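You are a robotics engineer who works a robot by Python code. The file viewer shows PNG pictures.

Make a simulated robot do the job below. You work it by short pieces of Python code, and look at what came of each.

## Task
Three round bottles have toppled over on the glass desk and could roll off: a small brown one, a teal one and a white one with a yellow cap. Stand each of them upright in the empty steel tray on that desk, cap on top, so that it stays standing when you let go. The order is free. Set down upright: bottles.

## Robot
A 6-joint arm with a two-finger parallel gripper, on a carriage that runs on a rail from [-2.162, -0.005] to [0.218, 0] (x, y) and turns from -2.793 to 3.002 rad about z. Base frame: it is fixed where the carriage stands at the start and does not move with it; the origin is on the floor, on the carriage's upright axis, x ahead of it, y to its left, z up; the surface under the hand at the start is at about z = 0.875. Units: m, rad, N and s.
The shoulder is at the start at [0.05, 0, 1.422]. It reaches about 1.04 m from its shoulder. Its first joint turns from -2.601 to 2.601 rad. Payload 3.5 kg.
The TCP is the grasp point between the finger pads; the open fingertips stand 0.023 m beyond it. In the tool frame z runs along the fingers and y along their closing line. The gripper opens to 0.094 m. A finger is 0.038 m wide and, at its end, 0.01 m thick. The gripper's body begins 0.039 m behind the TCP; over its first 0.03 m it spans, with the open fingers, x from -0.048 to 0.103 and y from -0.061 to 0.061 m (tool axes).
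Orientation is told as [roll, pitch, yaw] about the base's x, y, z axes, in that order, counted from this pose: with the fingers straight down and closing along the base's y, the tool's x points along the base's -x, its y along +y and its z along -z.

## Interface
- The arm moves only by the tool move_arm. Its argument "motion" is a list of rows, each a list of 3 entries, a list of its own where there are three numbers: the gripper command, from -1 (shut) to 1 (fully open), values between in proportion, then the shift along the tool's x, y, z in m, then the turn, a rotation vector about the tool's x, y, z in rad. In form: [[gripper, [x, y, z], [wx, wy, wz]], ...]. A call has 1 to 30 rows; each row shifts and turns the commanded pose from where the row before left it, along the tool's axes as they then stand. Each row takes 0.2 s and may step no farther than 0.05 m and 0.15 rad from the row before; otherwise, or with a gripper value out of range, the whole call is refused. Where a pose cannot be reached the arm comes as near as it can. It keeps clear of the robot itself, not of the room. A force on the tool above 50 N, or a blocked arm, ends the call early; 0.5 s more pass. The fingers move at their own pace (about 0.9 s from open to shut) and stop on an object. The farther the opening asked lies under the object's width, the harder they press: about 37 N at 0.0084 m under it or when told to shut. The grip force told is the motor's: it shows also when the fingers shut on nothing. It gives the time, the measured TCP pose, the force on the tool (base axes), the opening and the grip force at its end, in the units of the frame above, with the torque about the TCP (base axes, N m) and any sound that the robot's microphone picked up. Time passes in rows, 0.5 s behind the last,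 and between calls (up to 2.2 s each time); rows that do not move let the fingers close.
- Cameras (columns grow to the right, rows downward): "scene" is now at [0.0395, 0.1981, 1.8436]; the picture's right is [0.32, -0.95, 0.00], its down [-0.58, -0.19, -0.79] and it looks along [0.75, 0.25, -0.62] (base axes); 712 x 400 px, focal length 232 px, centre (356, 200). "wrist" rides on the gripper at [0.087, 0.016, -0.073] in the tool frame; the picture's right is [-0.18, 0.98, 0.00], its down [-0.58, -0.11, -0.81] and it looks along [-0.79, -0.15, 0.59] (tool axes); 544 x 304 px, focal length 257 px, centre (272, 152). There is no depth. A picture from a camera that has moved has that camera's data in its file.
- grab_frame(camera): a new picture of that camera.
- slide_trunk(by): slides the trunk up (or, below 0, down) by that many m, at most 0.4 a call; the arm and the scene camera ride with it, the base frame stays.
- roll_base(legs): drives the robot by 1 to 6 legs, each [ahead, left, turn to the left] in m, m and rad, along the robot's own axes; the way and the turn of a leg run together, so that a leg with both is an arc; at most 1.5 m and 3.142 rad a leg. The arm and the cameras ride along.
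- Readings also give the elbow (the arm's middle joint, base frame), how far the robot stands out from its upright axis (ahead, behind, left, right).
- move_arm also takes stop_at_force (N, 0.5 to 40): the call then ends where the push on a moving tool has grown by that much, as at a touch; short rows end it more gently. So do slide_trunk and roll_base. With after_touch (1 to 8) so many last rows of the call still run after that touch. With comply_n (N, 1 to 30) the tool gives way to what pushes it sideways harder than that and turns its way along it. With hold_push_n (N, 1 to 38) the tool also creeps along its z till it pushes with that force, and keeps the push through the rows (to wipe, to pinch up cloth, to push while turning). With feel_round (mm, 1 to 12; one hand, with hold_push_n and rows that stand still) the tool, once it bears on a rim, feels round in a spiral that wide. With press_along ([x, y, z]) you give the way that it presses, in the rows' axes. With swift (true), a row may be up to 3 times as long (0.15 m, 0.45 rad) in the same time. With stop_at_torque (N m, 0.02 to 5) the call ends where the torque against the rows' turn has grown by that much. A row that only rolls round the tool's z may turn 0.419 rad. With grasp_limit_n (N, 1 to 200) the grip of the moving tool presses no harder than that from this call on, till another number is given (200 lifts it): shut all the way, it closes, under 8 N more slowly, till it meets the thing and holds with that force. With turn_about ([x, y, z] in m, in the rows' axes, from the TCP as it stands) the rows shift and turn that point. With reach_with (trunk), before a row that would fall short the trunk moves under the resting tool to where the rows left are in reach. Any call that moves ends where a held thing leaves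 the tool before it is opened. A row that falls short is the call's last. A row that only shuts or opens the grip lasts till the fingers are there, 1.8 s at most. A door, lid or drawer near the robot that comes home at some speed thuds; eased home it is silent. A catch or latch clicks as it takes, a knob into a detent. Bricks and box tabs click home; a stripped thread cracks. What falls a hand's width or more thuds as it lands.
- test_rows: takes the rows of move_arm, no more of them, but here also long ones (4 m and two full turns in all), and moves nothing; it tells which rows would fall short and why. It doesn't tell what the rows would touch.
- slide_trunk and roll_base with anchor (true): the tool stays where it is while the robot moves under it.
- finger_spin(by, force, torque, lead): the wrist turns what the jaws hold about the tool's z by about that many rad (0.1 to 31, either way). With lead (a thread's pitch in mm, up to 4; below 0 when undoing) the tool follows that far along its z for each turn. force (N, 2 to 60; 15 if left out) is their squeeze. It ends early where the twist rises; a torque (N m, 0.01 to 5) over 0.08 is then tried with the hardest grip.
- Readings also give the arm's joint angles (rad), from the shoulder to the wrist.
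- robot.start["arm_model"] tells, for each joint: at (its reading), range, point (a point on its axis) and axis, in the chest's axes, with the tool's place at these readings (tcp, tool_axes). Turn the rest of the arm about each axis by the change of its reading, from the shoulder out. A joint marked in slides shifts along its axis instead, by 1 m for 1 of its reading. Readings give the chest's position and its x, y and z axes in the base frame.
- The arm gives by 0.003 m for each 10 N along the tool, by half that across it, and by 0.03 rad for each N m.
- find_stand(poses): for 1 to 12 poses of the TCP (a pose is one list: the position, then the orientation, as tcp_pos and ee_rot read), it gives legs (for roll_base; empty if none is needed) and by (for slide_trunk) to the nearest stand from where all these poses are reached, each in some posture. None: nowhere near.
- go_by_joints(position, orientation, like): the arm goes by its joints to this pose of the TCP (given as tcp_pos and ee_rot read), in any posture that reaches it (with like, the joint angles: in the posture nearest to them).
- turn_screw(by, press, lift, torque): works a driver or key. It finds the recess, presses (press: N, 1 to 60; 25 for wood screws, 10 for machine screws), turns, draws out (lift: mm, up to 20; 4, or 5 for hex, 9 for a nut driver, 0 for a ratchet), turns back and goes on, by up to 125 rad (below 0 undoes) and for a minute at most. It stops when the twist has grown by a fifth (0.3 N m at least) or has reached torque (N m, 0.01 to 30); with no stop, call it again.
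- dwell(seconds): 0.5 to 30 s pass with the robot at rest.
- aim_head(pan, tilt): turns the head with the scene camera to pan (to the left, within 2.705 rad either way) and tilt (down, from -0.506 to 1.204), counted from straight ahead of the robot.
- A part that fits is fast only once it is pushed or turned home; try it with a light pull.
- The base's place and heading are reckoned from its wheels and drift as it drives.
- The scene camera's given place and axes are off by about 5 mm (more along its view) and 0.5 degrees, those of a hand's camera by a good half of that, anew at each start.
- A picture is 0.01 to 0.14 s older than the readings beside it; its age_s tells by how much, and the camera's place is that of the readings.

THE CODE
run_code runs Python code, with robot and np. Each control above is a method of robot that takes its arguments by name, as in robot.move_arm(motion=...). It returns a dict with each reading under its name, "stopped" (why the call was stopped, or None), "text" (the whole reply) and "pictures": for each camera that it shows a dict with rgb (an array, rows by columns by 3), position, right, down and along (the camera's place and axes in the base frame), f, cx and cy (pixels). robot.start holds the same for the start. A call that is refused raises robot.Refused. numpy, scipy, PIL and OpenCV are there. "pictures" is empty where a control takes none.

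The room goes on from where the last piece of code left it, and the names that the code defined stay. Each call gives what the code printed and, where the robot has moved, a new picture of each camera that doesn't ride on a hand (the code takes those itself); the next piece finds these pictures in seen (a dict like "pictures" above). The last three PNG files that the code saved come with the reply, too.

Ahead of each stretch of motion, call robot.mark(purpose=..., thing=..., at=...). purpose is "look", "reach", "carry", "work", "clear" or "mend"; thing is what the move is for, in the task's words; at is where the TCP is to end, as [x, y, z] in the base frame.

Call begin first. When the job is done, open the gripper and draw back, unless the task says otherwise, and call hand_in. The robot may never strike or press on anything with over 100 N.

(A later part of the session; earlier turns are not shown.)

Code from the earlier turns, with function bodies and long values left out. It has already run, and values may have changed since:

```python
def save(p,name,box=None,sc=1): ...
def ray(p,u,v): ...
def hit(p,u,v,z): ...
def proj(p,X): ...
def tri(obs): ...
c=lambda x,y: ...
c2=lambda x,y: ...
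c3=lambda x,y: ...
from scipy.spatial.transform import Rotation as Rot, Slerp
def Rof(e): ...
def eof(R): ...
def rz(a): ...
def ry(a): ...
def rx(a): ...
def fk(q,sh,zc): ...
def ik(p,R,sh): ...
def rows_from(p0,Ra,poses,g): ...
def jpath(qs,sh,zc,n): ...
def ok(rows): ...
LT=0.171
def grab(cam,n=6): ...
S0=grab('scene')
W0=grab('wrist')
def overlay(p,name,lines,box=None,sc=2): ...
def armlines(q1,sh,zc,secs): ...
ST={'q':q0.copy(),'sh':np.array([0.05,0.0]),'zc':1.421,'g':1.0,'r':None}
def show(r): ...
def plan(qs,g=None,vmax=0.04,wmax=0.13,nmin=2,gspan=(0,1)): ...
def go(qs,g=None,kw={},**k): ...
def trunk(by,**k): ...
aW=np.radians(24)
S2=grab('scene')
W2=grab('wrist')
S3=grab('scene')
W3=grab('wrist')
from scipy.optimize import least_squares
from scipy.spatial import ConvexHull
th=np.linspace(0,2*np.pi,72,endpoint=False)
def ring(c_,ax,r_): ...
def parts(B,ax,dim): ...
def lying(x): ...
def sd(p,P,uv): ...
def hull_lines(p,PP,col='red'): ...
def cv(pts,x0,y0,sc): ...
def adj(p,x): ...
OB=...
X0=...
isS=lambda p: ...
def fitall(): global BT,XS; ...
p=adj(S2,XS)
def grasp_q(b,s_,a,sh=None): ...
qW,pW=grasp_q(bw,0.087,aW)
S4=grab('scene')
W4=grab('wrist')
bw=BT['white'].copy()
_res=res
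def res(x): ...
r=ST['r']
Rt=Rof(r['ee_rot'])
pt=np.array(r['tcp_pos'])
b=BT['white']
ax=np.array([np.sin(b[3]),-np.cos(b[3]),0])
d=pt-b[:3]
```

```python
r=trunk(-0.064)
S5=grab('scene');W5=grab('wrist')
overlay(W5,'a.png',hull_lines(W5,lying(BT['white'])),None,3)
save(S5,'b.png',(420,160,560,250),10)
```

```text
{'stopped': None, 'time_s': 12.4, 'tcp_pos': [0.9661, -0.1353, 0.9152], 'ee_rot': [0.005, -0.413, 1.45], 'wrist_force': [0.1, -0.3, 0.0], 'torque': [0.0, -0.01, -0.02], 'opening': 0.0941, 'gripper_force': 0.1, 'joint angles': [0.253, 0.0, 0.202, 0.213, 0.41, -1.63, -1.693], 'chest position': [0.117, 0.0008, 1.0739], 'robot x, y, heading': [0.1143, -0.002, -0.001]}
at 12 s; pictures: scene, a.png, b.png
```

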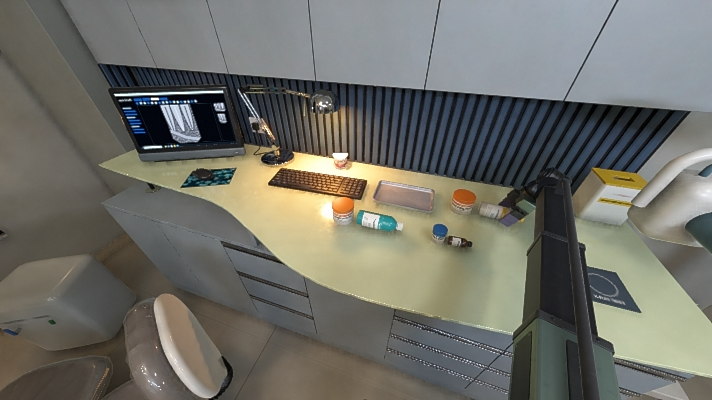

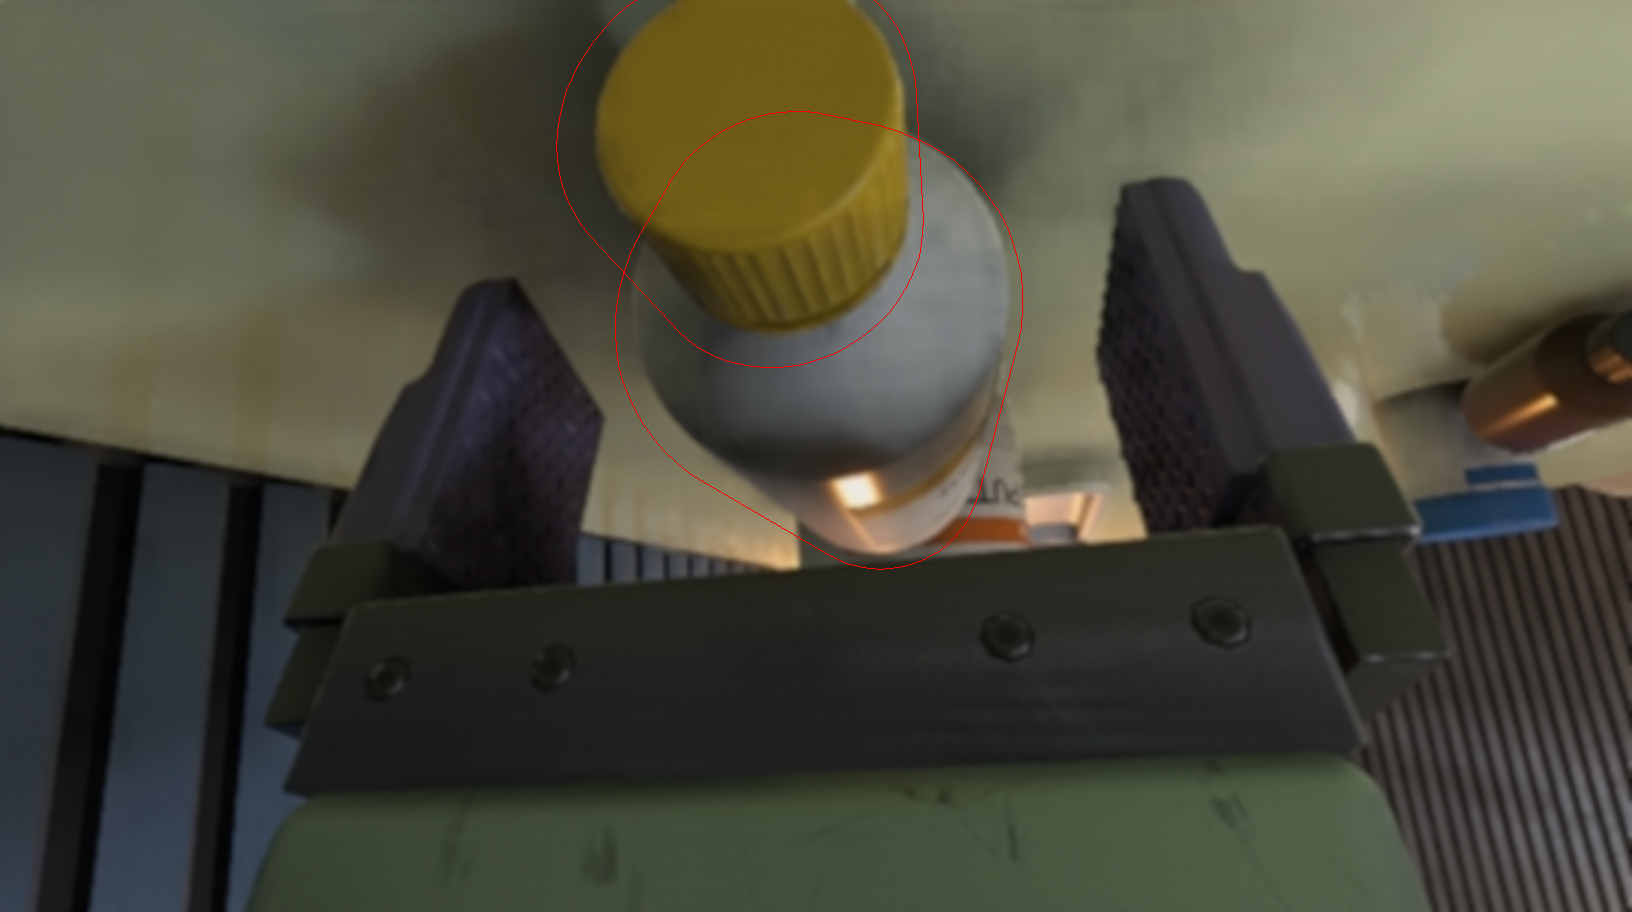

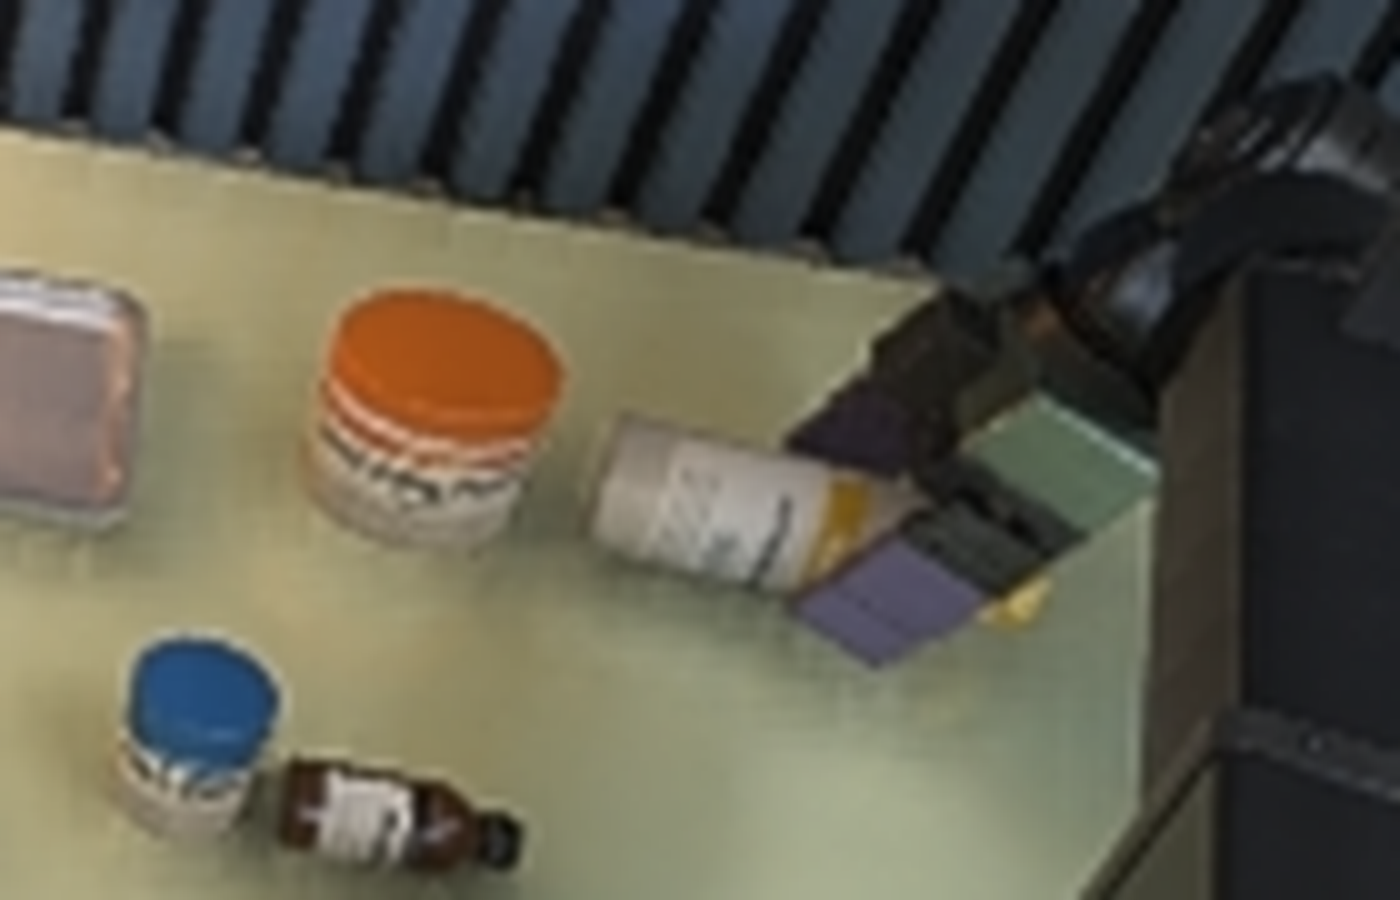

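```python
OB['white']+= [(W5,'b',cv([(635,300),(648,380),(700,448),(760,497),(820,535),(880,553),(940,535),(980,470),(1003,360),(1013,280),(985,195),(930,142)],0,0,3)),
 (W5,'c',cv([(595,130),(620,55),(672,5),(858,5),(904,90),(908,200),(875,290),(785,335),(700,305),(640,228)],0,0,3))]
fitall()
def rel(n):
    r=ST['r'];Rt=Rof(r['ee_rot']);pt=np.array(r['tcp_pos'])
    b=BT[n];ax=np.array([np.sin(b[3]),-np.cos(b[3]),0]);d=pt-b[:3]
    print('along',d@ax,'lateral',d@np.cross([0,0,1],ax),'up',d[2],'axis in tool',Rt.T@ax)
rel('white')
```

```text
cam [ 0.0046 -0.0004 -0.0044 -0.0035  0.0049  0.0046] desk 0.8770681281885839 rms 0.3691521939432292
white [ 0.9746 -0.0396  0.9029 -0.1298  0.0266  0.1087  0.1304  0.1487  0.0136]
teal [0.77   0.3923 0.905  0.006  0.0279 0.1206 0.1464 0.1661 0.0148]
brown [0.7713 0.0676 0.8937 0.0608 0.0159 0.0465 0.0588 0.0717 0.0091]
along 0.09600767455869766 lateral 0.003961849790564558 up 0.012261584712893958 axis in tool [ 0.9159  0.011  -0.4013]
at 12 s; pictures: none, as the robot has not moved
```

```python
def shifted(dp,dyaw=0):
    p,R=fk(ST['q'],ST['sh'],ST['zc']);return ik(p+np.array(dp),rz(dyaw)@R,ST['sh'])[0]
def close_at(q,gs,limit):
    F=lambda q:fk(q,ST['sh'],ST['zc'])
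    rows=rows_from(*F(ST['q']),[F(q)]*len(gs),gs)
    t=robot.test_rows(motion=rows)['text'];print(t);assert t.startswith('every')
    r=robot.move_arm(motion=rows,grasp_limit_n=limit);ST['q']=q;ST['g']=gs[-1];show(r);return r
r=close_at(shifted([-0.003,0.004,0],-0.008),[0.6,0.25,-1],32)
W6=grab('wrist');S6=grab('scene')
overlay(W6,'a.png',hull_lines(W6,lying(BT['white'])),None,2)
rel('white');GW=r
# tray corners (rim top) from scene + wrist views
A=lambda p:adj(p,XS)
for n,uv in dict(BL=(545,108),BR=(1078,208),FR=(1042,442),FL=(458,312)).items(): print(n,hit(A(S3),*cv([uv],325,180,10)[0],0.895))
for n,uv in dict(BL=(550,155),BR=(1030,250)).items(): print('floor',n,hit(A(S3),*cv([uv],325,180,10)[0],0.88))
print(tri([(A(S3),*cv([(545,108)],325,180,10)[0]),(W2,362/2,103/2)]),tri([(A(S3),*cv([(458,312)],325,180,10)[0]),(W2,484/2,80/2)]))
for n,uv,uv2 in (('jar2',(1352,275),(1033,228)),('blue',(1113,618),(818,562)),('jar1',(186,365),(62,322))):
    print(n,tri([(A(S3),*cv([uv],325,180,10)[0]),(A(S2),*cv([uv2],340,230,10)[0])]))
```

```text
every row is in reach
{'stopped': None, 'time_s': 14.3, 'tcp_pos': [0.9616, -0.1315, 0.9158], 'ee_rot': [0.009, -0.417, 1.438], 'wrist_force': [-1.1, -0.4, 0.0], 'torque': [0.0, -0.04, 0.0], 'opening': 0.0529, 'gripper_force': 28.1, 'joint angles': [0.25, 0.0, 0.201, 0.211, 0.414, -1.628, -1.681], 'chest position': [0.1171, 0.0007, 1.0739], 'robot x, y, heading': [0.1143, -0.002, -0.001]}
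['mean force: [0.19, 0.0, -0.07]', "joints allow a turn about the tool's z of: [4.538, -1.222]"]
along 0.09282209195927726 lateral -0.0009921449109131836 up 0.012861584712893892 axis in tool [ 0.9143  0.0006 -0.405 ]
BL [1.0544 0.3785 0.895 ]
BR [1.0575 0.13   0.895 ]
FR [0.8966 0.1325 0.895 ]
FL [0.8975 0.3775 0.895 ]
floor BL [1.0384 0.371  0.88  ]
floor BR [1.0393 0.1469 0.88  ]
(array([1.0534, 0.378 , 0.8941]), [array([0. , 0.3]), array([-0.2,  0.6])]) (array([0.8936, 0.3763, 0.8977]), [array([0. , 0.2]), array([-0.1,  0.3])])
jar2 (array([0.9765, 0.028 , 0.948 ]), [array([-0.2, -0.1]), array([0.1, 0.1])])
blue (array([0.7795, 0.1044, 0.9254]), [array([-0.1, -0. ]), array([0.1, 0. ])])
jar1 (array([0.7759, 0.4525, 0.9475]), [array([ 0.4, -0. ]), array([-0.3,  0. ])])
at 14 s; pictures: scene, a.png
```

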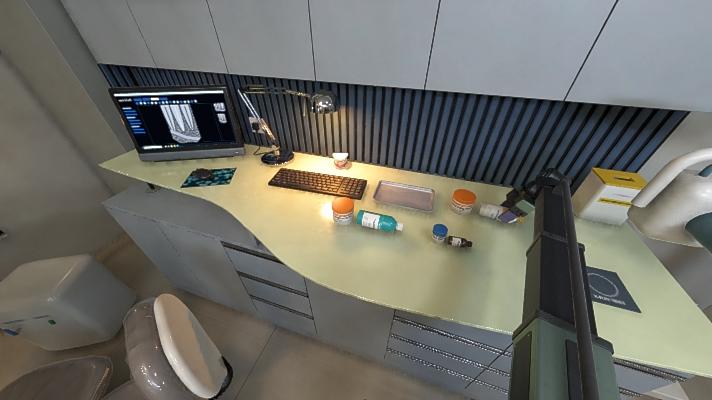

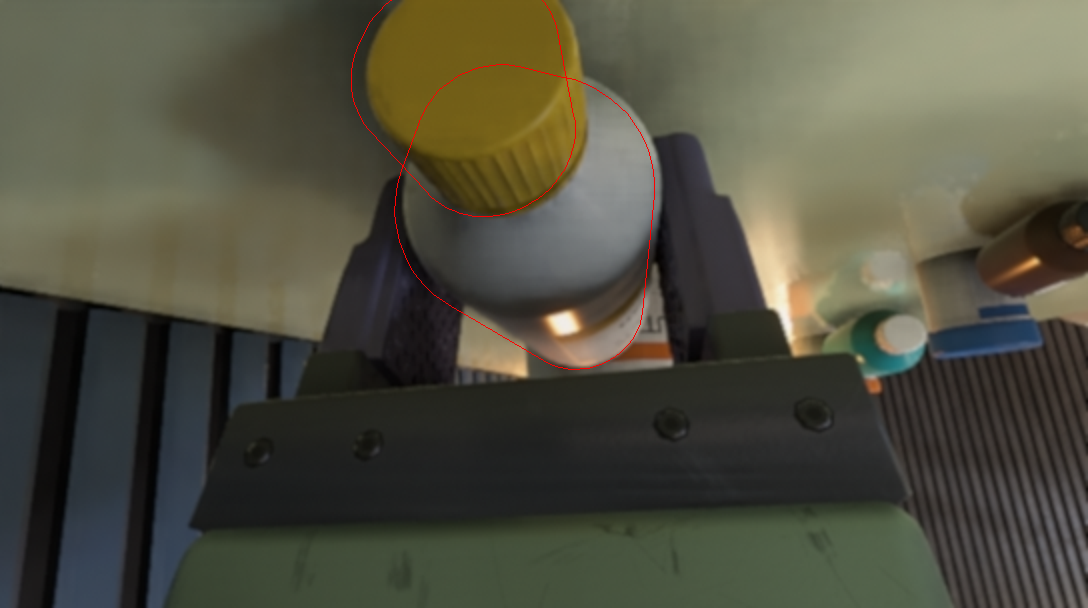

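```python
def inhand(n,r):
    Rt=Rof(r['ee_rot']);pt=np.array(r['tcp_pos']);b=BT[n];ax=Rt.T@np.array([np.sin(b[3]),-np.cos(b[3]),0]);B=Rt.T@(b[:3]-pt)
    ax[1]=0;B[1]=0;return B,ax/np.linalg.norm(ax),b[4:9]
def place_q(H,xy,yaw):
    B,ax,dim=H;a=np.arctan2(-ax[2],ax[0]);R=Rof([0,np.pi/2-a,yaw])
    assert (R@ax)[2]>0.999
    p=np.array([xy[0],xy[1],0.879])-R@B
    q,z=ik(p,R,ST['sh']);return q,z,p
OBS={'jar2':(0.9765,0.028,0.044,0.948),'blue':(0.7795,0.1044,0.026,0.926),'jar1':(0.776,0.4525,0.04,0.948)}
def boxpts(x,y,z): return np.array([[a,b,c_] for a in np.linspace(*x,5) for b in np.linspace(*y,5) for c_ in np.linspace(*z,4)])
def handpts(op): return np.vstack([boxpts((-.019,.019),(op/2,op/2+.014),(-.039,.023)),boxpts((-.019,.019),(-op/2,-op/2-.014),(-.039,.023)),boxpts((-.048,.103),(-.061,.061),(-.09,-.039))])
def clear(qq,zc,H=None,op=0.06):
    pts=handpts(op)
    if H is not None:
        B,ax,dim=H;pts=np.vstack([pts]+[ring(B+ax*s_,ax,dim[0])[::3] for s_ in np.linspace(0,dim[1],8)])
    out={k:9 for k in list(OBS)+['desk']};top=0
    for q in qq:
        p,R=fk(q,ST['sh'],zc);P=p+pts@R.T
        out['desk']=min(out['desk'],P[:,2].min()-0.877);top=max(top,P[:,2].max())
        for k,(x,y,r_,z) in OBS.items():
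            out[k]=min(out[k],np.hypot(np.maximum(np.hypot(P[:,0]-x,P[:,1]-y)-r_,0),np.maximum(P[:,2]-z,0)).min())
    return {k:round(float(v),3) for k,v in out.items()},round(float(top),3)
HW=inhand('white',GW);print(HW)
qP,zP,pP=place_q(HW,(0.99,0.19),2.35);print(qP,zP,pP)
for lift in (0.12,0.14,0.16,0.18):
    print(lift,clear(np.linspace(ST['q'],qP,60),ST['zc']+lift,HW))
    mid=(ST['q']+qP)/2;mid[1]-=0.09
    print('   via',clear(plan([mid,qP],vmax=0.01,wmax=0.03)[1],ST['zc']+lift,HW))
```

```text
(array([-0.0797,  0.    ,  0.0493]), array([ 0.9143,  0.    , -0.405 ]), array([0.0266, 0.1087, 0.1304, 0.1487, 0.0136]))
[-0.4157  0.7686 -1.1282 -1.2397 -1.7237] 1.0410811847837882 [0.981  0.1991 0.9718]
0.12 ({'jar2': 0.0, 'blue': 0.153, 'jar1': 0.249, 'desk': 0.063}, 1.255)
   via ({'jar2': 0.013, 'blue': 0.076, 'jar1': 0.249, 'desk': 0.064}, 1.255)
0.14 ({'jar2': 0.012, 'blue': 0.159, 'jar1': 0.263, 'desk': 0.083}, 1.275)
   via ({'jar2': 0.029, 'blue': 0.088, 'jar1': 0.263, 'desk': 0.084}, 1.275)
0.16 ({'jar2': 0.032, 'blue': 0.167, 'jar1': 0.278, 'desk': 0.103}, 1.295)
   via ({'jar2': 0.046, 'blue': 0.101, 'jar1': 0.278, 'desk': 0.104}, 1.295)
0.18 ({'jar2': 0.052, 'blue': 0.176, 'jar1': 0.293, 'desk': 0.123}, 1.315)
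   via ({'jar2': 0.063, 'blue': 0.115, 'jar1': 0.293, 'desk': 0.124}, 1.315)
at 14 s; pictures: none, as the robot has not moved
```

```python
robot.mark(purpose='carry',thing='white bottle with the yellow cap',at=pP.tolist())
r=trunk(0.16)
W7=grab('wrist')
def held_lines(p,H,r):
    B,ax,dim=H;Rt=Rof(r['ee_rot']);pt=np.array(r['tcp_pos']);return hull_lines(p,parts(pt+Rt@B,Rt@ax,dim))
overlay(W6,'a.png',held_lines(W6,HW,GW),(140,0,400,200),4)
overlay(W7,'b.png',held_lines(W7,HW,r),(140,0,400,200),4)
```

```text
{'stopped': None, 'time_s': 16.6, 'tcp_pos': [0.9613, -0.1324, 1.0747], 'ee_rot': [0.009, -0.415, 1.438], 'wrist_force': [0.7, -0.9, -3.0], 'torque': [-0.09, 0.02, -0.04], 'opening': 0.0527, 'gripper_force': 28.4, 'joint angles': [0.25, 0.0, 0.201, 0.211, 0.412, -1.627, -1.681], 'chest position': [0.118, -0.001, 1.2343], 'robot x, y, heading': [0.1143, -0.002, -0.001]}
at 17 s; pictures: scene, a.png, b.png
```

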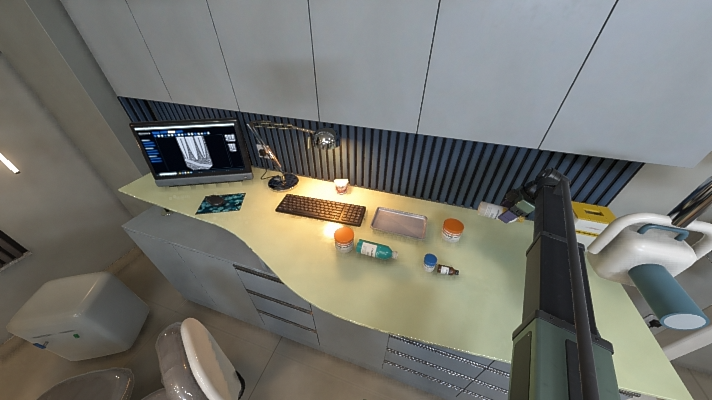

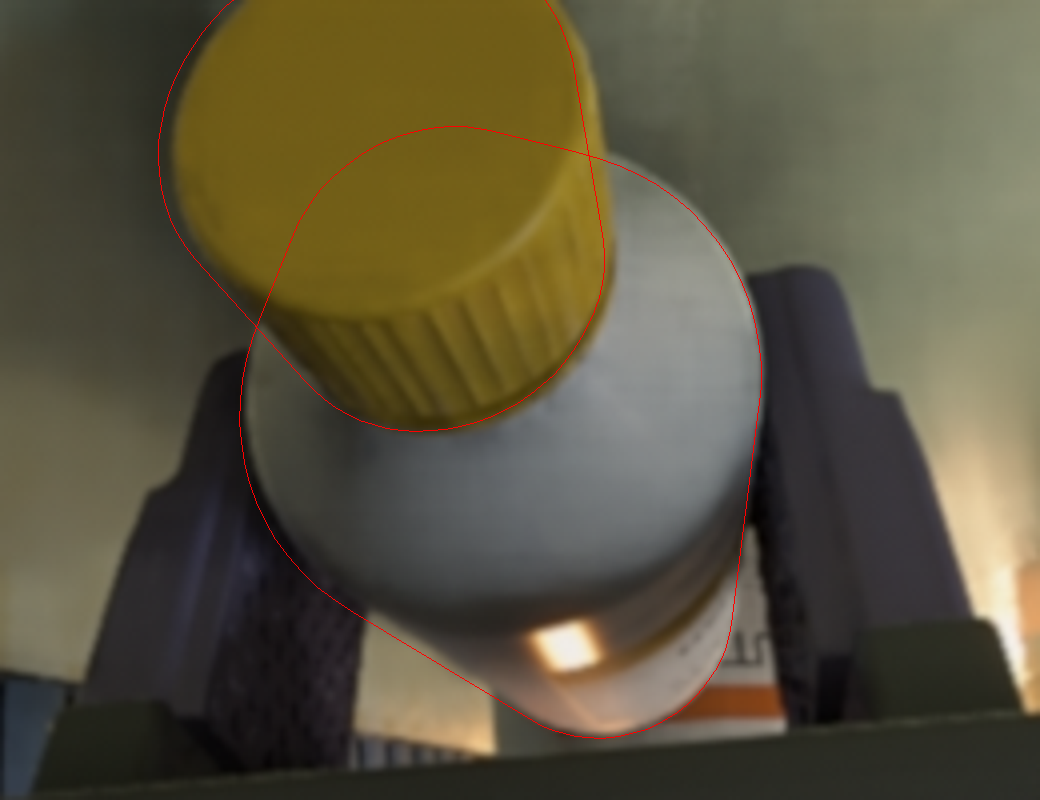

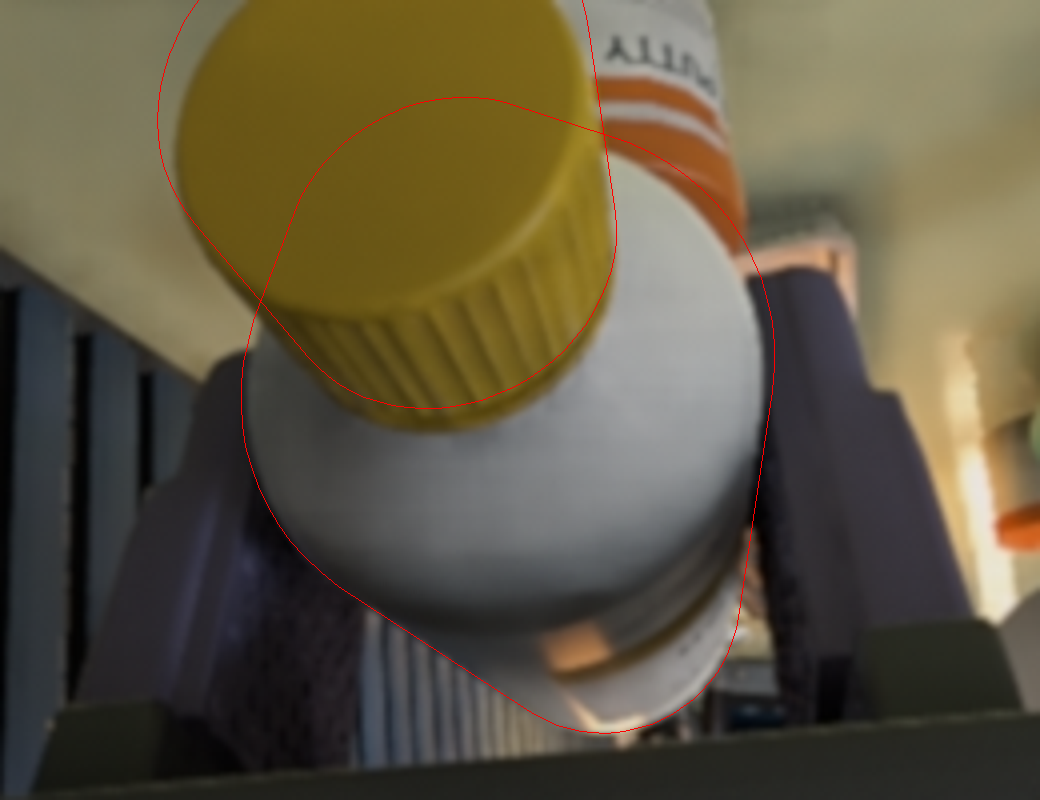

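```python
mid=(ST['q']+qP)/2;mid[1]-=0.06
r=go([mid,qP],wmax=0.12)
W8=grab('wrist');S8=grab('scene')
def traylines(): return [([[.896,.131,.896],[1.056,.131,.896],[1.056,.378,.896],[.896,.378,.896],[.896,.131,.896]],'cyan')]
def foot(H,r):
    B,ax,dim=H;Rt=Rof(r['ee_rot']);pt=np.array(r['tcp_pos']);b=pt+Rt@B;print('bottom',b,'axis',Rt@ax)
    return [(ring([b[0],b[1],0.879],[0,0,1],dim[0]),'lime')]
overlay(W8,'a.png',held_lines(W8,HW,r)+traylines()+foot(HW,r),None,2.5)
overlay(A(S8),'b.png',held_lines(A(S8),HW,r)+traylines()+foot(HW,r),(330,130,490,290),7)
```

```text
18 rows every row is in reach
{'stopped': None, 'time_s': 18.1, 'tcp_pos': [0.9233, -0.0422, 1.0613], 'ee_rot': [-0.056, 0.085, 1.662], 'wrist_force': [0.6, 0.3, -3.2], 'torque': [-0.08, -0.04, 0.01], 'opening': 0.0527, 'gripper_force': 28.7, 'joint angles': [0.038, 0.0, 0.168, 0.178, -0.075, -1.503, -1.7], 'chest position': [0.1177, -0.0008, 1.2342], 'robot x, y, heading': [0.1143, -0.0021, -0.001]}
["out of reach, approached as far as the arm can: row 7 (row 7: the arm can't take that pose from this posture; short by 0.016 m and 0.122 rad)", "joints allow a turn about the tool's z of: [4.712, -1.222]"]
bottom [0.9192 0.0329 1.0054] axis [ 0.0573 -0.8751  0.4806]
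bottom [0.9192 0.0329 1.0054] axis [ 0.0573 -0.8751  0.4806]
at 18 s; pictures: scene, a.png, b.png
```

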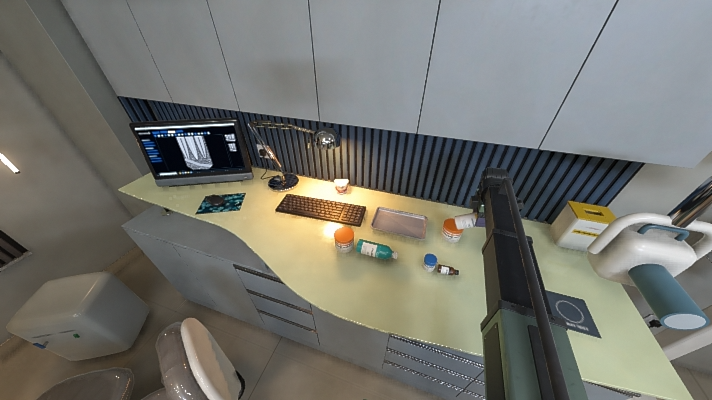

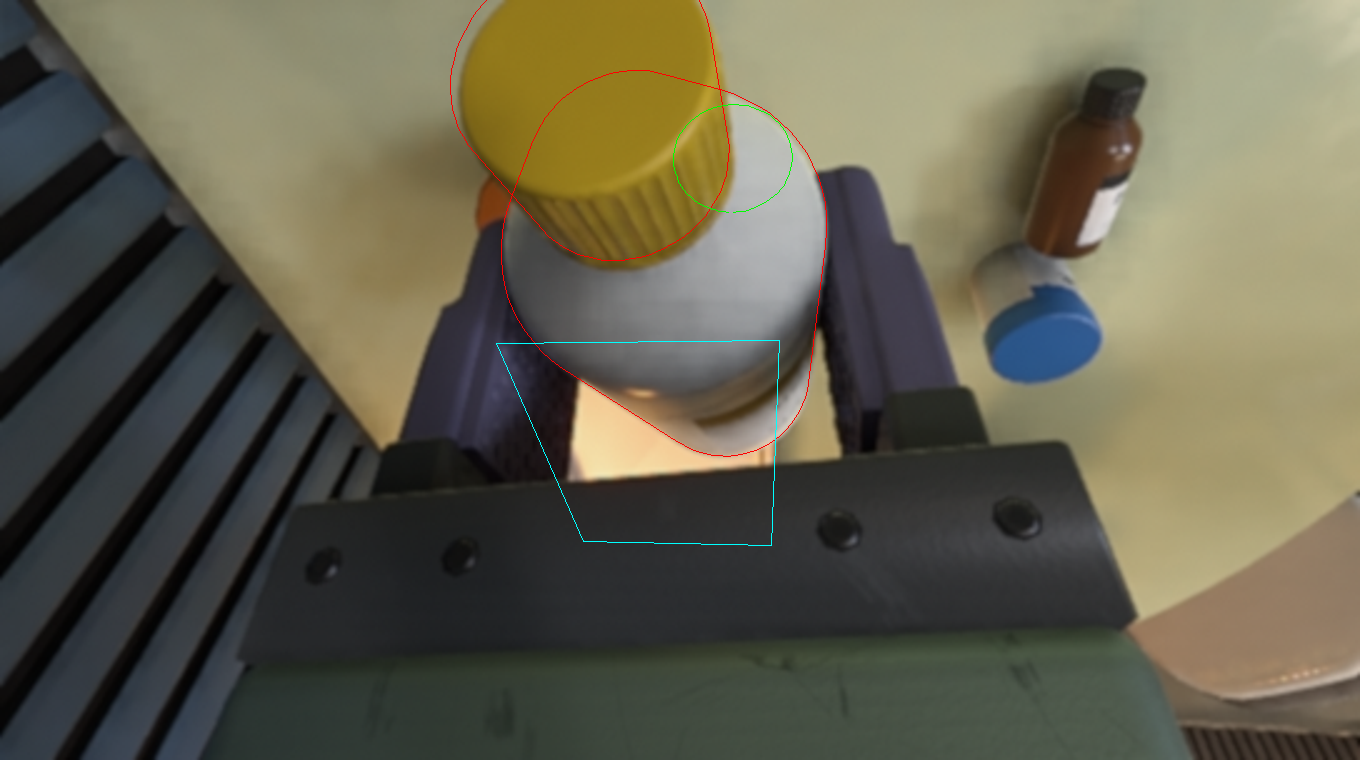

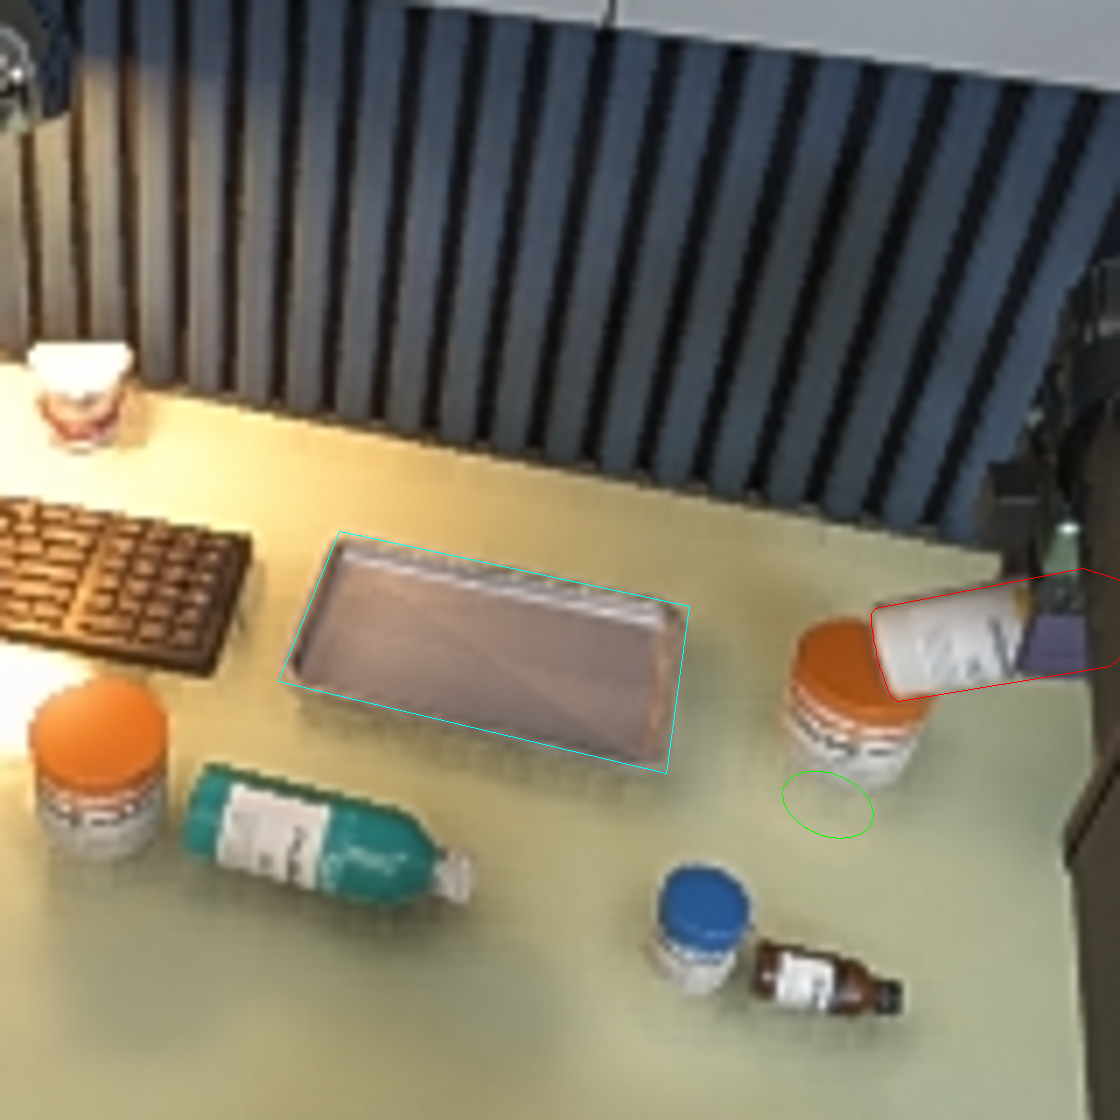

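```python
def sync():
    j=ST['r']['joint angles'];ST['q']=np.array([j[0],0.4001+j[2]+j[3],j[4],j[5],j[6]])
sync();print(ST['q'],ik(r['tcp_pos'],Rof(r['ee_rot']),ST['sh']))
def rows_adj(qq,gs,d0,d1):
    F=lambda q:fk(q,ST['sh'],ST['zc']);P=[F(q) for q in qq];p0_,R0_=F(ST['q'])
    w=np.array([np.linalg.norm((p-LT*R[:,2])-(p0_-LT*R0_[:,2])) for p,R in P]);w=w/max(w[-1],1e-6)
    return rows_from(p0_,R0_,[(p+[0,0,d0+(d1-d0)*k],R) for (p,R),k in zip(P,w)],gs)
rows,qq=plan([qP],wmax=0.12);print(len(rows),clear(qq,ST['zc'],HW))
for d0 in (-0.002,-0.001,0,0.001,0.002):
    print(d0,[int(ok(rows_adj(qq,-1,d0,d1))) for d1 in np.arange(-0.005,0.0051,0.001)])
```

```text
[ 0.038   0.7461 -0.075  -1.503  -1.7   ] (array([ 0.0384,  0.745 , -0.0771, -1.5043, -1.7003]), np.float64(1.2314155441797545))
13 ({'jar2': 0.033, 'blue': 0.134, 'jar1': 0.278, 'desk': 0.104}, 1.296)
-0.002 [0, 0, 0, 0, 0, 0, 0, 0, 0, 0, 0]
-0.001 [0, 0, 0, 0, 0, 0, 0, 0, 0, 1, 1]
0 [0, 0, 0, 0, 0, 0, 0, 1, 1, 1, 1]
0.001 [0, 0, 0, 0, 0, 0, 1, 1, 1, 1, 1]
0.002 [0, 0, 0, 0, 0, 0, 1, 1, 1, 1, 1]
at 18 s; pictures: scene
```

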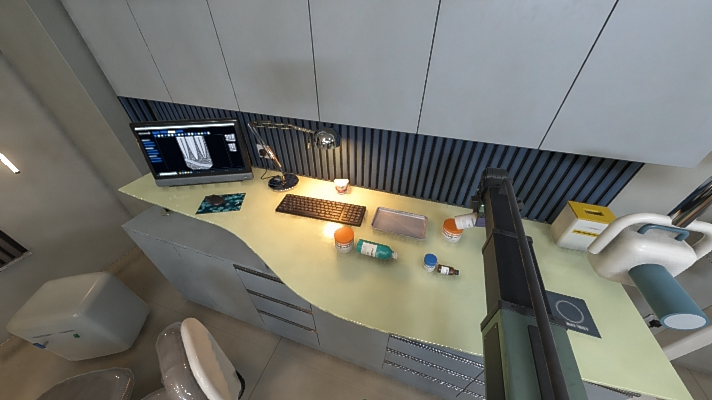

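```python
D1=np.arange(-0.001,0.0091,0.001)
for d0 in (0.001,0.002,0.003,0.004,0.005):
    print(d0,[int(ok(rows_adj(qq,-1,d0,d1))) for d1 in D1])
```

```text
0.001 [0, 0, 1, 1, 1, 1, 1, 1, 0, 0, 0]
0.002 [0, 0, 1, 1, 1, 1, 1, 1, 0, 0, 0]
0.003 [0, 0, 1, 1, 1, 0, 0, 0, 0, 0, 0]
0.004 [0, 0, 0, 0, 0, 0, 0, 0, 0, 0, 0]
0.005 [0, 0, 0, 0, 0, 0, 0, 0, 0, 0, 0]
at 18 s; pictures: scene
```

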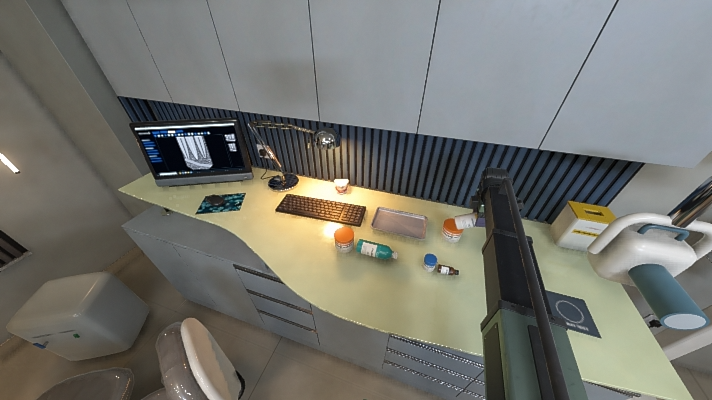

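```python
def centre(qq,gs):
    g0=np.arange(-0.003,0.0041,0.001);g1=np.arange(-0.006,0.0081,0.001)
    M=np.array([[ok(rows_adj(qq,gs,a,b)) if abs(a-b)<0.0065 else False for b in g1] for a in g0])
    assert M.any(),'no window'
    I,J=np.nonzero(M);d=(g0[I].mean(),g1[J].mean());print('window',M.sum(),np.round(d,4));return d
def go(qs,g=None,kw={},d=None,pre=[],**k):
    rows,qq=plan(qs,g,**k);gs=[x[0] for x in rows]
    if d is None: d=centre(qq,gs)
    rows=[[x,[0,0,0],[0,0,0]] for x in pre]+rows_adj(qq,gs,*d);assert ok(rows)
    r=robot.move_arm(motion=rows,**kw);ST['g']=rows[-1][0];show(r);sync();return r
r=go([qP],wmax=0.12,d=(0.0012,0.0035))
W8a=W8
W8=grab('wrist');S8=grab('scene')
overlay(W8,'a.png',held_lines(W8,HW,r)+traylines()+foot(HW,r),None,2.5)
overlay(A(S8),'b.png',held_lines(A(S8),HW,r)+traylines()+foot(HW,r),(330,130,490,290),7)
```

```text
{'stopped': None, 'time_s': 21.2, 'tcp_pos': [0.9811, 0.1996, 1.1636], 'ee_rot': [0.001, 1.153, 2.344], 'wrist_force': [-0.1, -1.0, -3.4], 'torque': [0.06, 0.05, -0.02], 'opening': 0.0527, 'gripper_force': 29.0, 'joint angles': [-0.417, 0.0, 0.182, 0.19, -1.129, -1.246, -1.721], 'chest position': [0.1179, -0.0009, 1.2345], 'robot x, y, heading': [0.1143, -0.002, -0.001]}
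["joints allow a turn about the tool's z of: [4.712, -1.222]"]
bottom [0.99   0.1904 1.0708] axis [ 0.0008 -0.0003  1.    ]
bottom [0.99   0.1904 1.0708] axis [ 0.0008 -0.0003  1.    ]
at 21 s; pictures: scene, a.png, b.png
```

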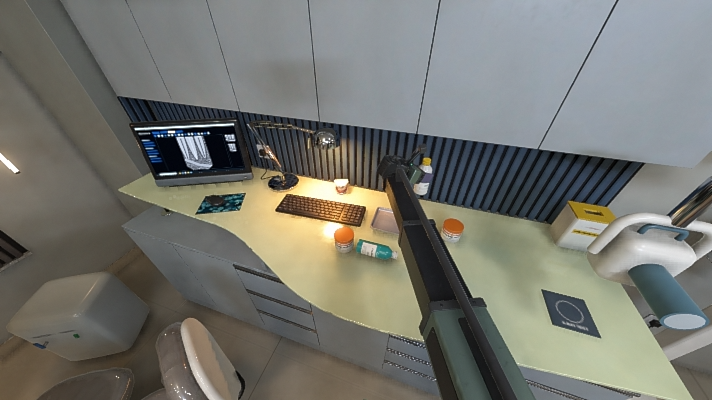

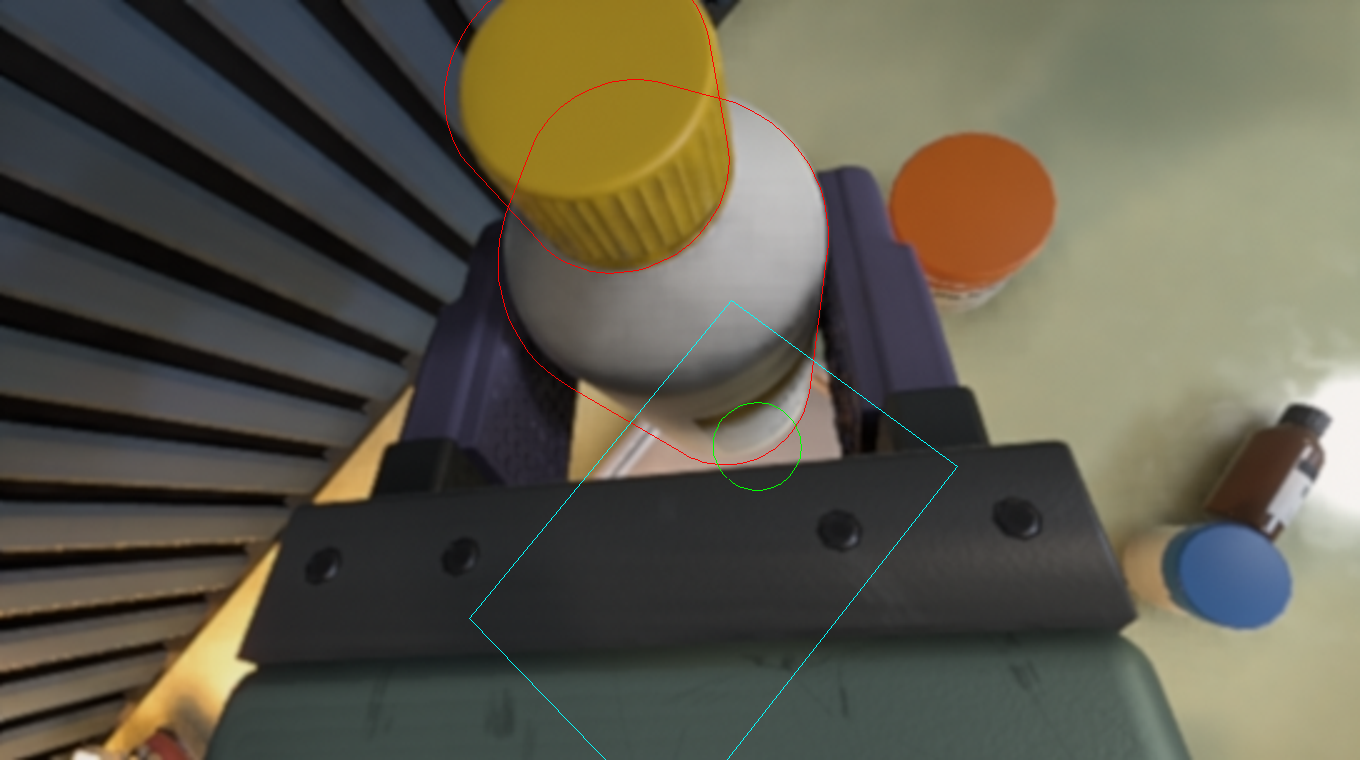

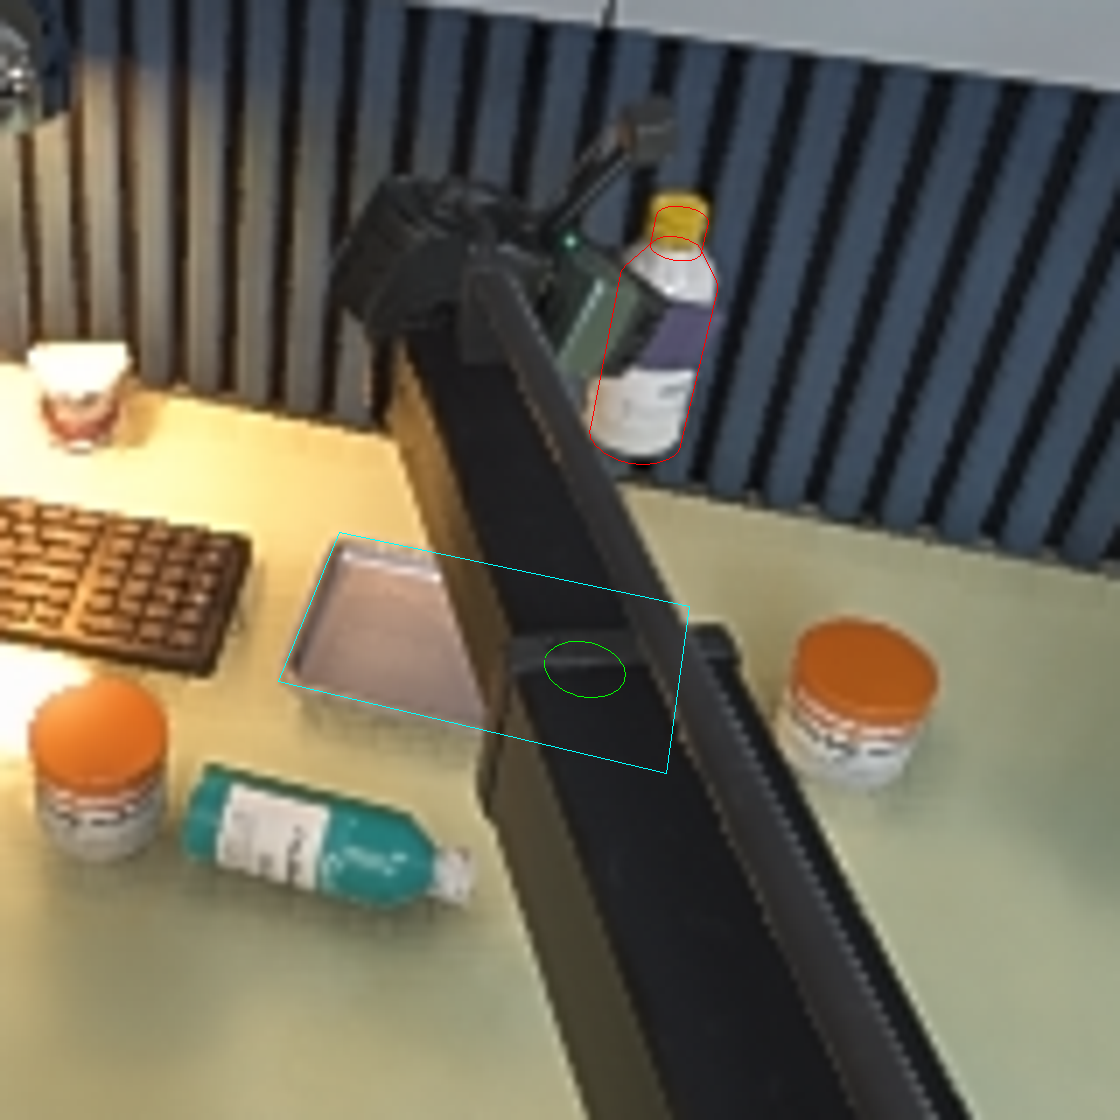

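```python
r=trunk(-0.178)
if r['stopped'] is None: r=trunk(-0.025,stop_at_force=3.0)
foot(HW,r)
W9=grab('wrist');S9=grab('scene')
overlay(W9,'a.png',held_lines(W9,HW,r)+traylines(),None,2.5)
overlay(A(S9),'b.png',held_lines(A(S9),HW,r)+traylines(),(330,130,490,290),7)
```

```text
{'stopped': None, 'time_s': 23.7, 'tcp_pos': [0.9827, 0.1995, 0.986], 'ee_rot': [0.001, 1.153, 2.344], 'wrist_force': [-0.3, 0.1, -2.2], 'torque': [0.01, 0.05, -0.01], 'opening': 0.0527, 'gripper_force': 28.7, 'joint angles': [-0.417, 0.0, 0.18, 0.188, -1.129, -1.246, -1.721], 'chest position': [0.1179, -0.0006, 1.0555], 'robot x, y, heading': [0.1143, -0.002, -0.001]}
{'stopped': 'the force on the tool changed by as much as was asked; the commanded pose is now the measured one', 'time_s': 25.5, 'tcp_pos': [0.9817, 0.2, 0.9695], 'ee_rot': [0.001, 1.151, 2.344], 'wrist_force': [-0.6, -0.1, -1.6], 'torque': [0.05, 0.02, 0.0], 'opening': 0.0527, 'gripper_force': 28.5, 'joint angles': [-0.417, 0.0, 0.18, 0.19, -1.127, -1.246, -1.721], 'chest position': [0.1173, 0.0006, 1.0393], 'robot x, y, heading': [0.1142, -0.002, -0.001]}
['stopped: the force on the tool changed by as much as was asked; the commanded pose is now the measured one']
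bottom [0.9905 0.191  0.8766] axis [ 0.0022 -0.0017  1.    ]
at 26 s; pictures: scene, a.png, b.png
```

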